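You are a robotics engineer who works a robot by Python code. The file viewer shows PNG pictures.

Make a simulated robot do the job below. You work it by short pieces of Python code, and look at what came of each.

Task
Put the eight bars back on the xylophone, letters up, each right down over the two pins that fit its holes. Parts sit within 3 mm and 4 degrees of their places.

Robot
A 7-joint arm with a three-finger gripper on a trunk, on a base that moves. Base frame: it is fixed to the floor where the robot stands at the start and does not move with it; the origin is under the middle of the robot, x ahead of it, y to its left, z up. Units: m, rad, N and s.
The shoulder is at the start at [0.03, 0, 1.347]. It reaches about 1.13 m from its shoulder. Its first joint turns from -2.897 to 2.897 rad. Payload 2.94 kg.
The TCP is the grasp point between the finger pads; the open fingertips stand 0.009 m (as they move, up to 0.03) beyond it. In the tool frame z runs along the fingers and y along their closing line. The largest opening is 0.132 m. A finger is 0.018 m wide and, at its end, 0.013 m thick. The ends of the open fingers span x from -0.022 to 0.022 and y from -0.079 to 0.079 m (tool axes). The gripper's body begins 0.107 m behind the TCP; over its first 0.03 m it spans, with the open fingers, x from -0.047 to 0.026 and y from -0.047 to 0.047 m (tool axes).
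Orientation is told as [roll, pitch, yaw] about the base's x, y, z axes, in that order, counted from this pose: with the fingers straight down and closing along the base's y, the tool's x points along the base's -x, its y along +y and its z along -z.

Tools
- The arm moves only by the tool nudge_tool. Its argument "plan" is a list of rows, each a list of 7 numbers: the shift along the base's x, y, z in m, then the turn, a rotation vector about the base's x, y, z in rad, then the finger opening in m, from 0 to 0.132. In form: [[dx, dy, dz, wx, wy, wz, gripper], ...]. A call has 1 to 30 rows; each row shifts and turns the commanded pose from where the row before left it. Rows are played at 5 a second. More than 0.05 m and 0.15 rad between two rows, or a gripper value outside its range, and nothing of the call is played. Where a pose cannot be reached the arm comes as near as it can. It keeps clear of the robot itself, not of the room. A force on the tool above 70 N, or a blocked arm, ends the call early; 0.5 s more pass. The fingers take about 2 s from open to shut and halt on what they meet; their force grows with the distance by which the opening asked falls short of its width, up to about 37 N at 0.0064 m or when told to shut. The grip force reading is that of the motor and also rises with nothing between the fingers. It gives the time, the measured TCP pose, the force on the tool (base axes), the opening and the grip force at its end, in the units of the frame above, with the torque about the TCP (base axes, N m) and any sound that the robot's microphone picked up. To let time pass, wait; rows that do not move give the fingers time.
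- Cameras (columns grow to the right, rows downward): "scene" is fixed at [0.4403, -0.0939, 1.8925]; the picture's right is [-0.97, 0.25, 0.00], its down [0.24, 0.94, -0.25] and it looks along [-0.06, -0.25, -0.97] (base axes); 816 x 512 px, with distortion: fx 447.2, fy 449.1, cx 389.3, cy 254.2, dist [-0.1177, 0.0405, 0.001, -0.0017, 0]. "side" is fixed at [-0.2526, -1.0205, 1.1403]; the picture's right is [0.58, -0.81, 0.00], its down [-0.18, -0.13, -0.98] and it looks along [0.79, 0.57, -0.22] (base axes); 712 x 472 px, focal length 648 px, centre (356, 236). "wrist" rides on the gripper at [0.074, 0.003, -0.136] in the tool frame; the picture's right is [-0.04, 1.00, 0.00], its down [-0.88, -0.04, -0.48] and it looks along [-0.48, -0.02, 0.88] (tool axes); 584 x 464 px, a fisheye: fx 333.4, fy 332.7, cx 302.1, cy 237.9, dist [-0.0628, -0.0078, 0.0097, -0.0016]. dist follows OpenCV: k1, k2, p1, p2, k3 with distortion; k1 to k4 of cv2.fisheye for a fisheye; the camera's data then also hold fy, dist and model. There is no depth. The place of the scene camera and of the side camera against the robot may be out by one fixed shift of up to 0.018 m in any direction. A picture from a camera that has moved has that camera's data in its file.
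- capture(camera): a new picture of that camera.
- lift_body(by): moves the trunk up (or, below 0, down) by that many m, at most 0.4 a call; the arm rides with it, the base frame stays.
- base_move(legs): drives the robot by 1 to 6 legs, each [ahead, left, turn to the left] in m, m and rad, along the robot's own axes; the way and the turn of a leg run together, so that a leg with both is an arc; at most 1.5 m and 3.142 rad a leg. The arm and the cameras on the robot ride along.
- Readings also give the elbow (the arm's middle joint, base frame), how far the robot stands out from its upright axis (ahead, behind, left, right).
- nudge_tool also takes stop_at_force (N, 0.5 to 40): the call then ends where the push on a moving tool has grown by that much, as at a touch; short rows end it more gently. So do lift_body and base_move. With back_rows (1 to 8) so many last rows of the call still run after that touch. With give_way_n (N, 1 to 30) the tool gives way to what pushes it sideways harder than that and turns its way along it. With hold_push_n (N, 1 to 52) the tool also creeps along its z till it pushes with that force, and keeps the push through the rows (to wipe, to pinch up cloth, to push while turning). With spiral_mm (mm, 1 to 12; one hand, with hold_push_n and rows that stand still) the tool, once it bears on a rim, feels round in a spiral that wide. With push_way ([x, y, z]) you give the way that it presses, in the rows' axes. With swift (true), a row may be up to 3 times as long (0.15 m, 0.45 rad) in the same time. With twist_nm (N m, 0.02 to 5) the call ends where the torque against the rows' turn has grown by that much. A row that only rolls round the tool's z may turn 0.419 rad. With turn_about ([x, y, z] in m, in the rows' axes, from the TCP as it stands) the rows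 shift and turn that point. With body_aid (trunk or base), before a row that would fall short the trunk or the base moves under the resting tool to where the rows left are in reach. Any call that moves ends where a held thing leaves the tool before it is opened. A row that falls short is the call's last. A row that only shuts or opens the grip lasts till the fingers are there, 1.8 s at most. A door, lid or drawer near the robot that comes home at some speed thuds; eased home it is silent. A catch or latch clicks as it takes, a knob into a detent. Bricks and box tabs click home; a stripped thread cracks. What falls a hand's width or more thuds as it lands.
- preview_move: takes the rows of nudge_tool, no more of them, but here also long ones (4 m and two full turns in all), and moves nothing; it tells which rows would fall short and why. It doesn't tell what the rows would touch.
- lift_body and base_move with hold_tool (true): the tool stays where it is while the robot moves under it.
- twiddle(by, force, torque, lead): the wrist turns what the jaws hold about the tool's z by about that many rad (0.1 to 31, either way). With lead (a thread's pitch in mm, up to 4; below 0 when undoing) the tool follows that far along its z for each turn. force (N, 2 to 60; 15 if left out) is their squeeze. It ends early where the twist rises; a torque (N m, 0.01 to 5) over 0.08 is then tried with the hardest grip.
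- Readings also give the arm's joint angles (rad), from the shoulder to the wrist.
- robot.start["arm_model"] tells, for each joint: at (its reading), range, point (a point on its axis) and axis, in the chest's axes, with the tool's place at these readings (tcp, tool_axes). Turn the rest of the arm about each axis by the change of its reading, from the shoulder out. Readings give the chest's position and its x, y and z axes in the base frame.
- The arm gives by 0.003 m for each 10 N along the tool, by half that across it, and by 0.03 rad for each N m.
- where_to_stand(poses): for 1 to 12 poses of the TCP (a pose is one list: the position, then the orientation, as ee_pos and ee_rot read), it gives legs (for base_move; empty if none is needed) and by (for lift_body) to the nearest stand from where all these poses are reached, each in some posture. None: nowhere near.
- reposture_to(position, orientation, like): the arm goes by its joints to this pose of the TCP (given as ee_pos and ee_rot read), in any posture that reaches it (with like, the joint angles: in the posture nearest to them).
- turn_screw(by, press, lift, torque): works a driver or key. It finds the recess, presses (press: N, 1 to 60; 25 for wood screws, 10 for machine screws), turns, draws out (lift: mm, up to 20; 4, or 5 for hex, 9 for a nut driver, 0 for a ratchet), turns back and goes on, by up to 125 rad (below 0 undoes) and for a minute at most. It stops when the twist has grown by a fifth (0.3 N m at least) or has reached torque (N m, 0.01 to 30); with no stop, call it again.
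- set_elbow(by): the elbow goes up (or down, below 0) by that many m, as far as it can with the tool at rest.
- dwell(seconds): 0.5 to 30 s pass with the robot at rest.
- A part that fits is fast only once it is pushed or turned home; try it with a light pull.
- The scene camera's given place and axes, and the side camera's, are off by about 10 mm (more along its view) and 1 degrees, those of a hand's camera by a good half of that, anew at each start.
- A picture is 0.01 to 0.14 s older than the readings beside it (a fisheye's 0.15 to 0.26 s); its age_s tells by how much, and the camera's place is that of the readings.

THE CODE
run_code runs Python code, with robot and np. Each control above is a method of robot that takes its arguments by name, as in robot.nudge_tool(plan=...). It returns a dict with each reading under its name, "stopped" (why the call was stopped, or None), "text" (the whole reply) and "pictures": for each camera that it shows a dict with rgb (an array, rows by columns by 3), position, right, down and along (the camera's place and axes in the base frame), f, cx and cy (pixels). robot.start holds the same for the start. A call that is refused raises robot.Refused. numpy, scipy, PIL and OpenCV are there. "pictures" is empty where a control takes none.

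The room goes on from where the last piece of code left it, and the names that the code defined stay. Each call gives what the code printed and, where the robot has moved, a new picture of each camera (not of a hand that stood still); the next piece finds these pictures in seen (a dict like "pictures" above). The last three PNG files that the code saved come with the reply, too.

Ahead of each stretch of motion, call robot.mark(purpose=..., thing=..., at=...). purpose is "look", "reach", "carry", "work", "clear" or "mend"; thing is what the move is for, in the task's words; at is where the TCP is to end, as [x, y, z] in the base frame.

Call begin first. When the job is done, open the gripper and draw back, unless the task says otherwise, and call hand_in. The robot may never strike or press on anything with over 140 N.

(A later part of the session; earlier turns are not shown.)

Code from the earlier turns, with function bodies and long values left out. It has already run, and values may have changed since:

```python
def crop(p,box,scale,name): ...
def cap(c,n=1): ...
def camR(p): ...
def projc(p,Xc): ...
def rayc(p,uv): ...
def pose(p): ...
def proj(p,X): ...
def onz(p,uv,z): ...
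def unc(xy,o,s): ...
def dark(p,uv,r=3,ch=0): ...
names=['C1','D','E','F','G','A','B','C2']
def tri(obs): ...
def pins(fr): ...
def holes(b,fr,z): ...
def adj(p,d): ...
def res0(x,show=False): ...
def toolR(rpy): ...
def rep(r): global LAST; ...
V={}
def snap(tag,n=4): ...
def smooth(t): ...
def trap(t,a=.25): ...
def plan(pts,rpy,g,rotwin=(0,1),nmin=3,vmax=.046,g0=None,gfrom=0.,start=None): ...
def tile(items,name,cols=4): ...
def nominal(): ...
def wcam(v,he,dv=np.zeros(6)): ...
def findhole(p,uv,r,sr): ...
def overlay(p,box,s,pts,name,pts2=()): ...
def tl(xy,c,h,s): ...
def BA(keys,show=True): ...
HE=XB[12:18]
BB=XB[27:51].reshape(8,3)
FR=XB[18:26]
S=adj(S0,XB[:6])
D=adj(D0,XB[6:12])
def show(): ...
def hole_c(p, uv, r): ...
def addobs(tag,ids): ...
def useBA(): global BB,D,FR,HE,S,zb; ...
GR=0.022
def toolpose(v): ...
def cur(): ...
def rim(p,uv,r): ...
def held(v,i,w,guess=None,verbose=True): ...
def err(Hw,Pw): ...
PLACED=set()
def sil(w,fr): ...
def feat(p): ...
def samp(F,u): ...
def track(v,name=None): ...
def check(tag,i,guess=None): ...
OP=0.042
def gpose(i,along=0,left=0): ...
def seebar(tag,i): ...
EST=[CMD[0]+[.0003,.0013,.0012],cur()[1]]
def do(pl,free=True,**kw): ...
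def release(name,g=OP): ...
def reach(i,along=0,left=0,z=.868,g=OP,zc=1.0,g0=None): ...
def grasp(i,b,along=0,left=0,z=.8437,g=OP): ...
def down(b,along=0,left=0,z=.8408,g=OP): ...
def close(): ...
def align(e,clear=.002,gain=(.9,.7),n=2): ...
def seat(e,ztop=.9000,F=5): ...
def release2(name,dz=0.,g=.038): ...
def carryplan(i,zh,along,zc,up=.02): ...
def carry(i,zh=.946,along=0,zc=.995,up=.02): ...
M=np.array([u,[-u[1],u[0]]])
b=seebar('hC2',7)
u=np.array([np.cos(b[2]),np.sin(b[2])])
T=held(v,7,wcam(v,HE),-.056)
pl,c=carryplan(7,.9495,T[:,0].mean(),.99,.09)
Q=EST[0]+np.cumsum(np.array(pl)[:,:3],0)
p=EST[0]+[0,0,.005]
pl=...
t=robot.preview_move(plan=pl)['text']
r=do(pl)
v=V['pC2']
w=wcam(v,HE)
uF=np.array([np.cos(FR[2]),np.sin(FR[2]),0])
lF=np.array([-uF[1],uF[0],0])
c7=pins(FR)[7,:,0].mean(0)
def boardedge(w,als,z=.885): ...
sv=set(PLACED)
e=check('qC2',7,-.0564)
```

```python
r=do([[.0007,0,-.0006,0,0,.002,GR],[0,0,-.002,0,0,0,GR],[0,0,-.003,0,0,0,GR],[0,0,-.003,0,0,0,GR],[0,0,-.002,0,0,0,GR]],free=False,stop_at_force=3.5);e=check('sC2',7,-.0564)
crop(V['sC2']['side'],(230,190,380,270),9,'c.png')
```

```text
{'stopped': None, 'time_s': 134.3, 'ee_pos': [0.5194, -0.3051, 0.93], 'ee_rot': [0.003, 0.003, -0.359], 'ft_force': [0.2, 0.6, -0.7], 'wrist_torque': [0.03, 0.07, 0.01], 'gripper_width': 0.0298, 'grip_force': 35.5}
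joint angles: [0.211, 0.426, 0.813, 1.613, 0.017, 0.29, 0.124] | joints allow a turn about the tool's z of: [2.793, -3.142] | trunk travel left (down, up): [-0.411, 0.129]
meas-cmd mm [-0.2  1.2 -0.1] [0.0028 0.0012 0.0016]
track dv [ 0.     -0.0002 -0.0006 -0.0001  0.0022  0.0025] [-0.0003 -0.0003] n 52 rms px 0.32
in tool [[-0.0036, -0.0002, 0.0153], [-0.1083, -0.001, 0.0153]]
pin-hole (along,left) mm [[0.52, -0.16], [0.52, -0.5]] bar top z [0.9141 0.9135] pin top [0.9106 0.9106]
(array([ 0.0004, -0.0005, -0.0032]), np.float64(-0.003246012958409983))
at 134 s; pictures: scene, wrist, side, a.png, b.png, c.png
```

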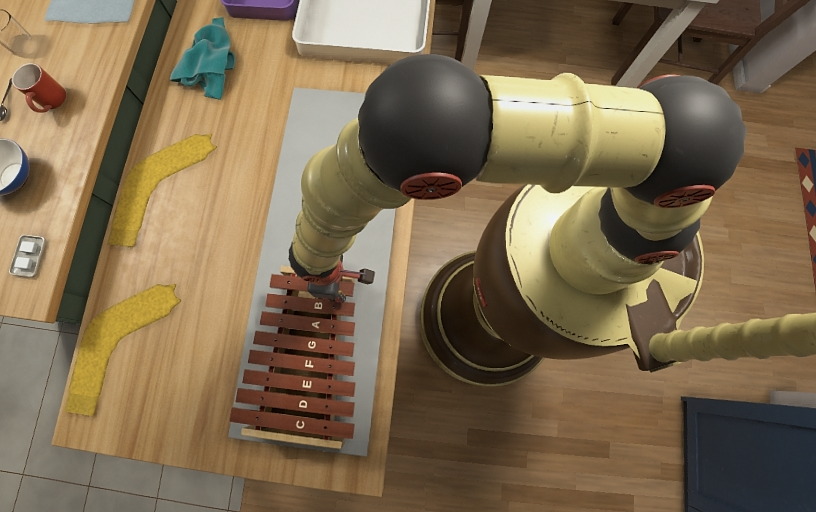

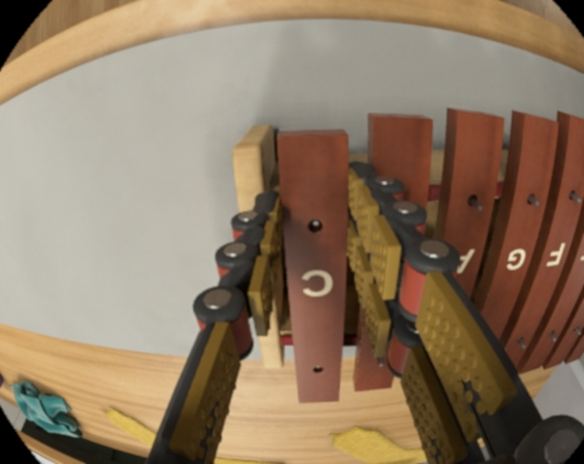

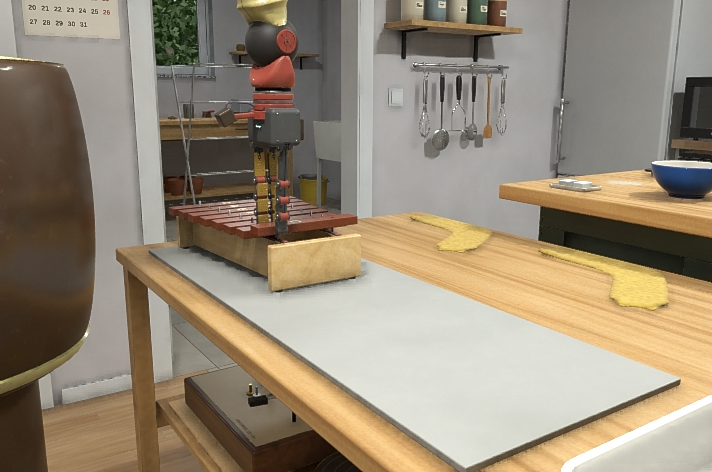

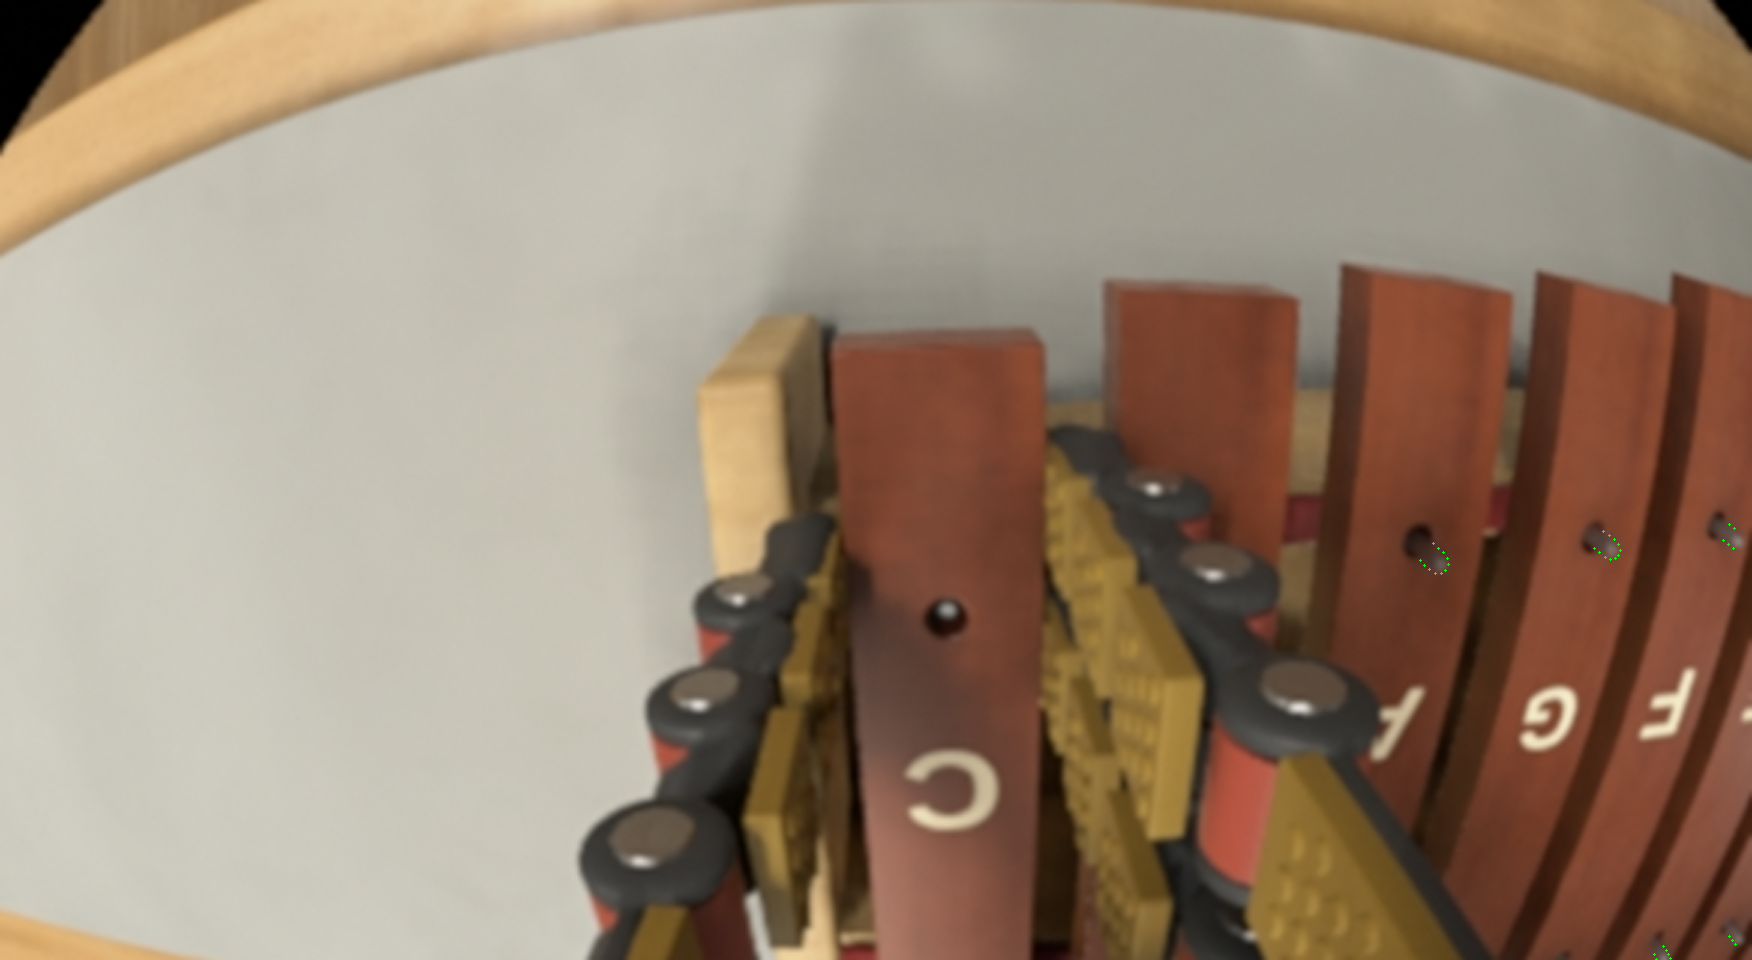

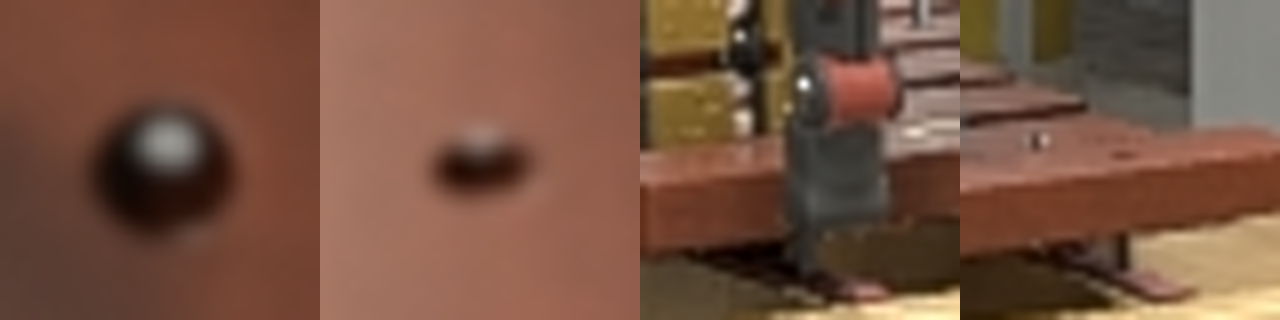

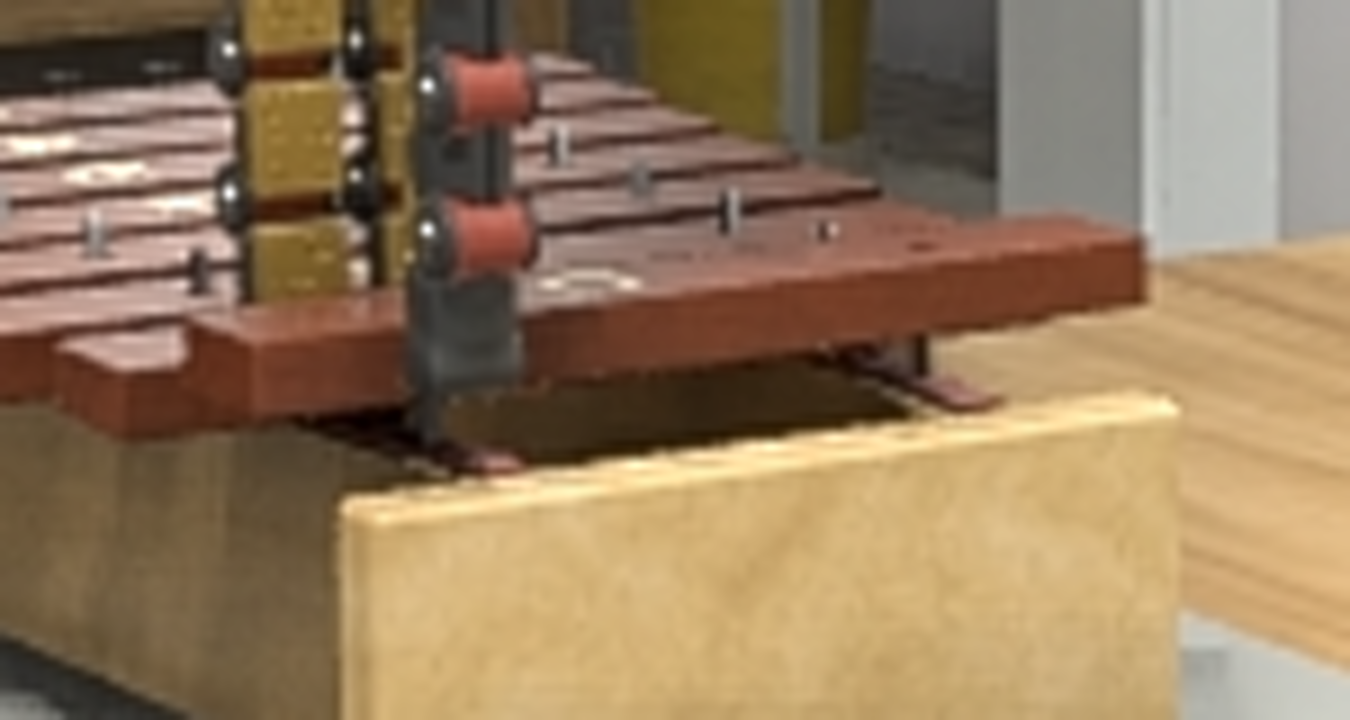

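```python
release2('short C');v=snap('oC2')
crop(v['side'],(160,170,380,300),6,'a.png')
```

```text
{'stopped': None, 'time_s': 135.3, 'ee_pos': [0.5191, -0.3054, 0.9299], 'ee_rot': [0.003, 0.003, -0.359], 'ft_force': [-0.6, 0.4, 1.0], 'wrist_torque': [0.05, -0.05, 0.0], 'gripper_width': 0.0379, 'grip_force': 0.0}
mean force: [-0.39, -0.23, 0.58] | joint angles: [0.211, 0.426, 0.813, 1.611, 0.019, 0.29, 0.122] | joints allow a turn about the tool's z of: [2.793, -3.142] | trunk travel left (down, up): [-0.411, 0.129]
meas-cmd mm [-0.5  0.9 -0.2] [0.003  0.0013 0.0016]
at 135 s; pictures: scene, wrist, side, a.png
```

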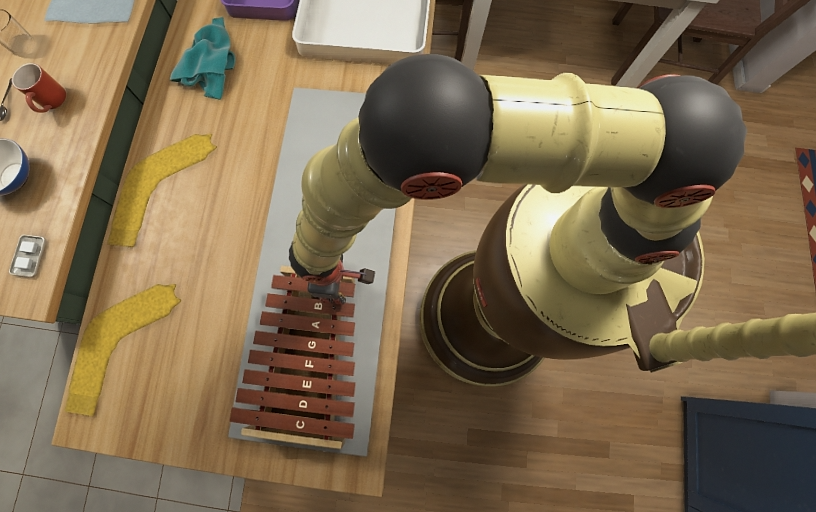

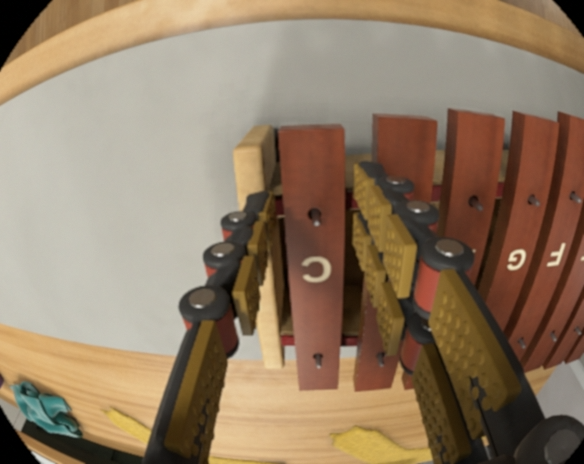

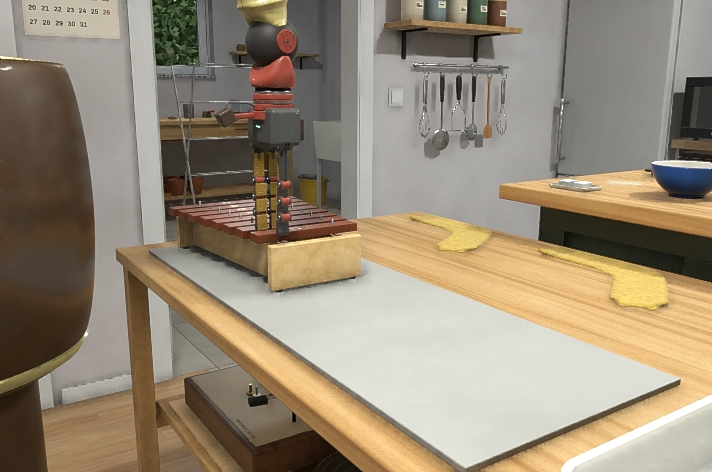

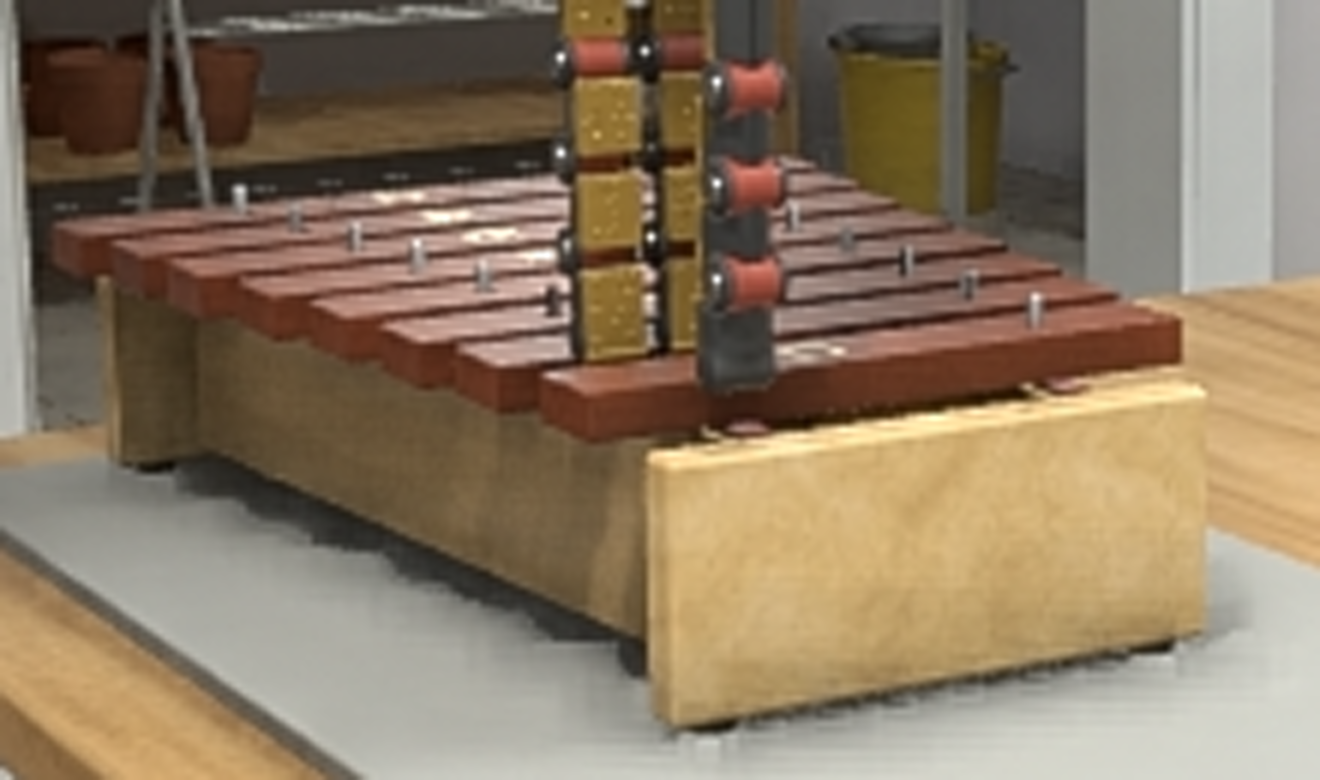

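```python
PLACED.add(7);p=EST[0];tg=[0.455,-0.385,1.06]
pl=plan([[p[0],p[1],.955],[p[0],p[1],1.02],tg],[0,0,FR[2]],.132,nmin=8,start=EST,g0=.038,gfrom=.37)
t=robot.preview_move(plan=pl)['text'];assert t.startswith('every')
robot.mark(purpose='clear',thing='xylophone',at=tg);r=do(pl);v=snap('end',6)
crop(v['side'],(160,170,380,300),7,'a.png');crop(v['scene'],(215,255,375,460),6,'b.png')
# measure each bar's outline in the scene picture against its pins
Sx=dict(S);Sx['f32']=v['scene']['f32'];f=Sx['f32'];G=((f[...,0]-f[...,1]))[...,None];zt=FR[6]+.0135
def edge(P0,d,rng,sgn):
    ss=np.arange(*rng,.0001);X=P0+d*ss[:,None];X[:,2]=zt;pr=samp(G,proj(Sx,X))[:,0];g=np.gradient(pr)*sgn;g=np.clip(g,0,None)**2;return (g*ss).sum()/g.sum()
for i in range(8):
    c=pins(FR)[i,:,0].mean(0);L=(FR[4]-FR[5]*i)/.552
    far=np.mean([edge(c+lF*l,uF,(L/2-.007,L/2+.007),-1) for l in(-.008,-.004,0,.004,.008)])
    near=np.mean([edge(c+lF*l,uF,(-L/2-.007,-L/2+.007),1) for l in(-.008,-.004,0,.004,.008)])
    lat=[np.mean([(edge(c+uF*a*s,lF,(.009,.0215),-1)+edge(c+uF*a*s,lF,(-.0215,-.009),1))/2 for a in np.linspace(L/2-.025,L/2-.006,6)]) for s in(-1,1)]
    print(names[i],'along mm',round((far+near)*500,1),'left mm',round(np.mean(lat)*1000,1),'turn deg',round(np.degrees((lat[1]-lat[0])/(L-.03)),2))
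overlay(v['side'],(160,170,380,300),7,proj(D,np.array([pins(FR)[i,:,0].mean(0)+uF*s*(FR[4]-FR[5]*i)/.552/2-lF*.015+[0,0,.0135] for i in range(8) for s in(-1,1)])),'a.png',proj(D,pins(FR)[:,:,1].reshape(-1,3)))
```

```text
{'stopped': None, 'time_s': 137.4, 'ee_pos': [0.454, -0.3875, 1.0615], 'ee_rot': [-0.003, -0.001, -0.361], 'ft_force': [-0.2, 0.3, 0.4], 'wrist_torque': [0.0, -0.01, 0.02], 'gripper_width': 0.1321, 'grip_force': 0.1}
joint angles: [0.419, 0.115, 0.738, 1.838, 0.0, 0.445, -0.061] | joints allow a turn about the tool's z of: [2.967, -2.967] | trunk travel left (down, up): [-0.411, 0.129]
meas-cmd mm [-1.  -2.5  1.4] [-0.0023 -0.0011  0.0056]
C1 along mm 0.3 left mm -1.4 turn deg -0.11
D along mm -0.3 left mm -1.3 turn deg 0.26
E along mm -1.8 left mm 0.0 turn deg 0.4
F along mm -0.8 left mm -0.2 turn deg 0.22
G along mm 0.4 left mm 1.1 turn deg -0.13
A along mm -1.2 left mm -0.1 turn deg -0.1
B along mm -1.1 left mm 1.5 turn deg -0.29
C2 along mm -1.4 left mm 0.2 turn deg 0.34
at 137 s; pictures: scene, wrist, side, b.png, a.png
```

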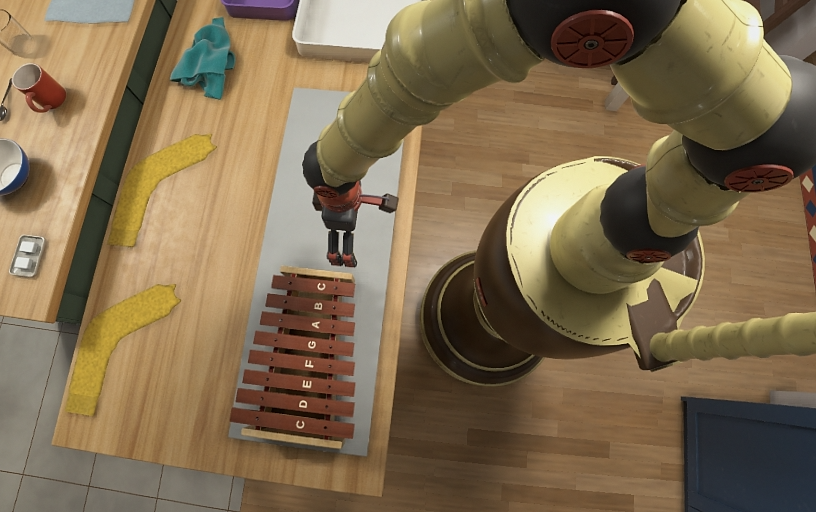

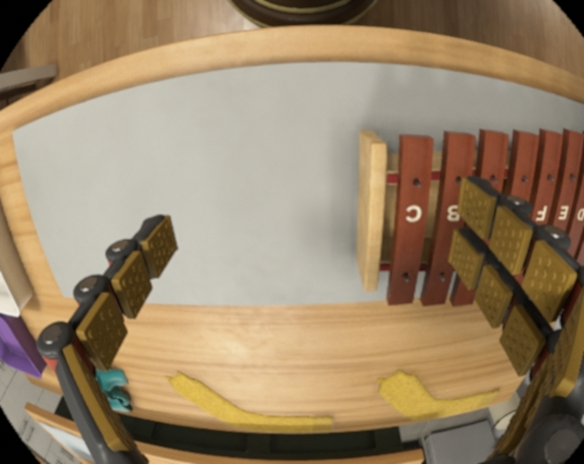

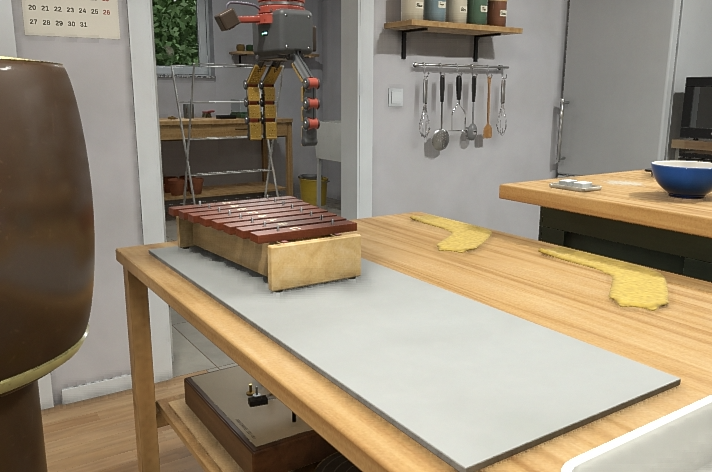

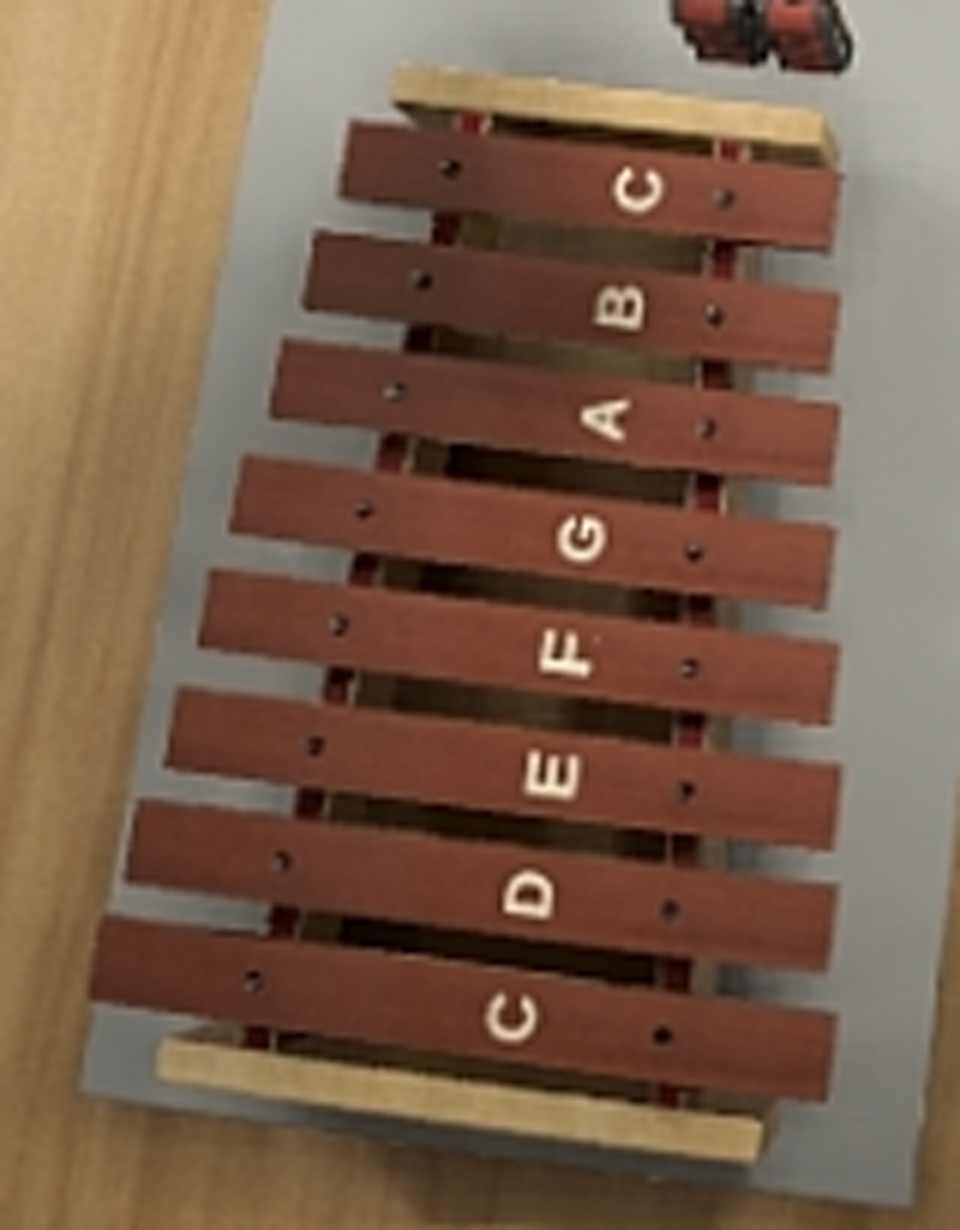

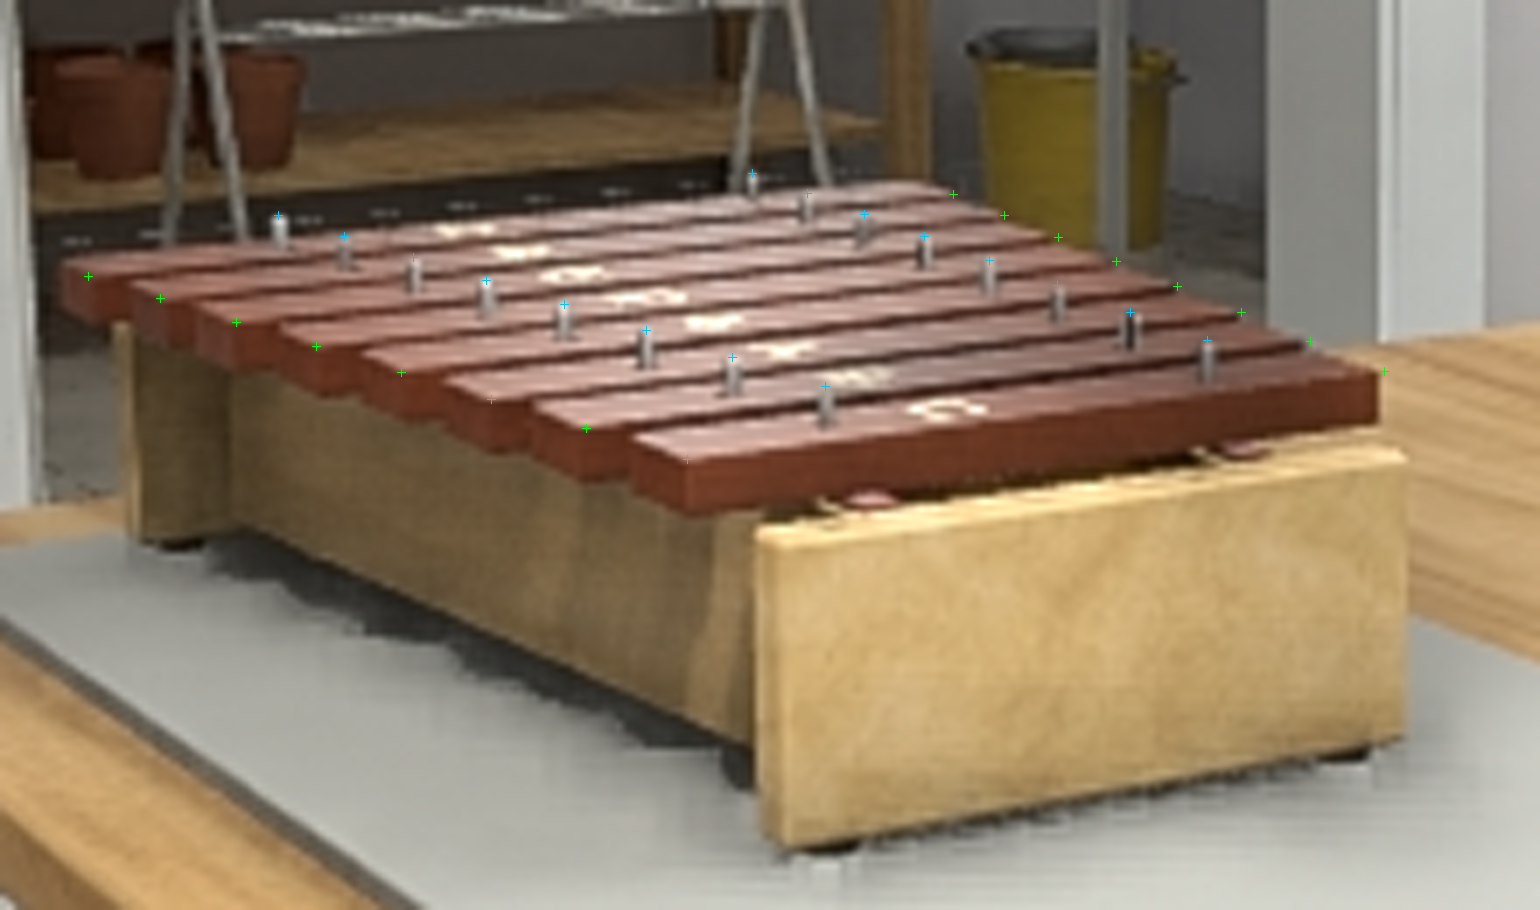

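Request:
hand_in()

```text
Handed in.
```

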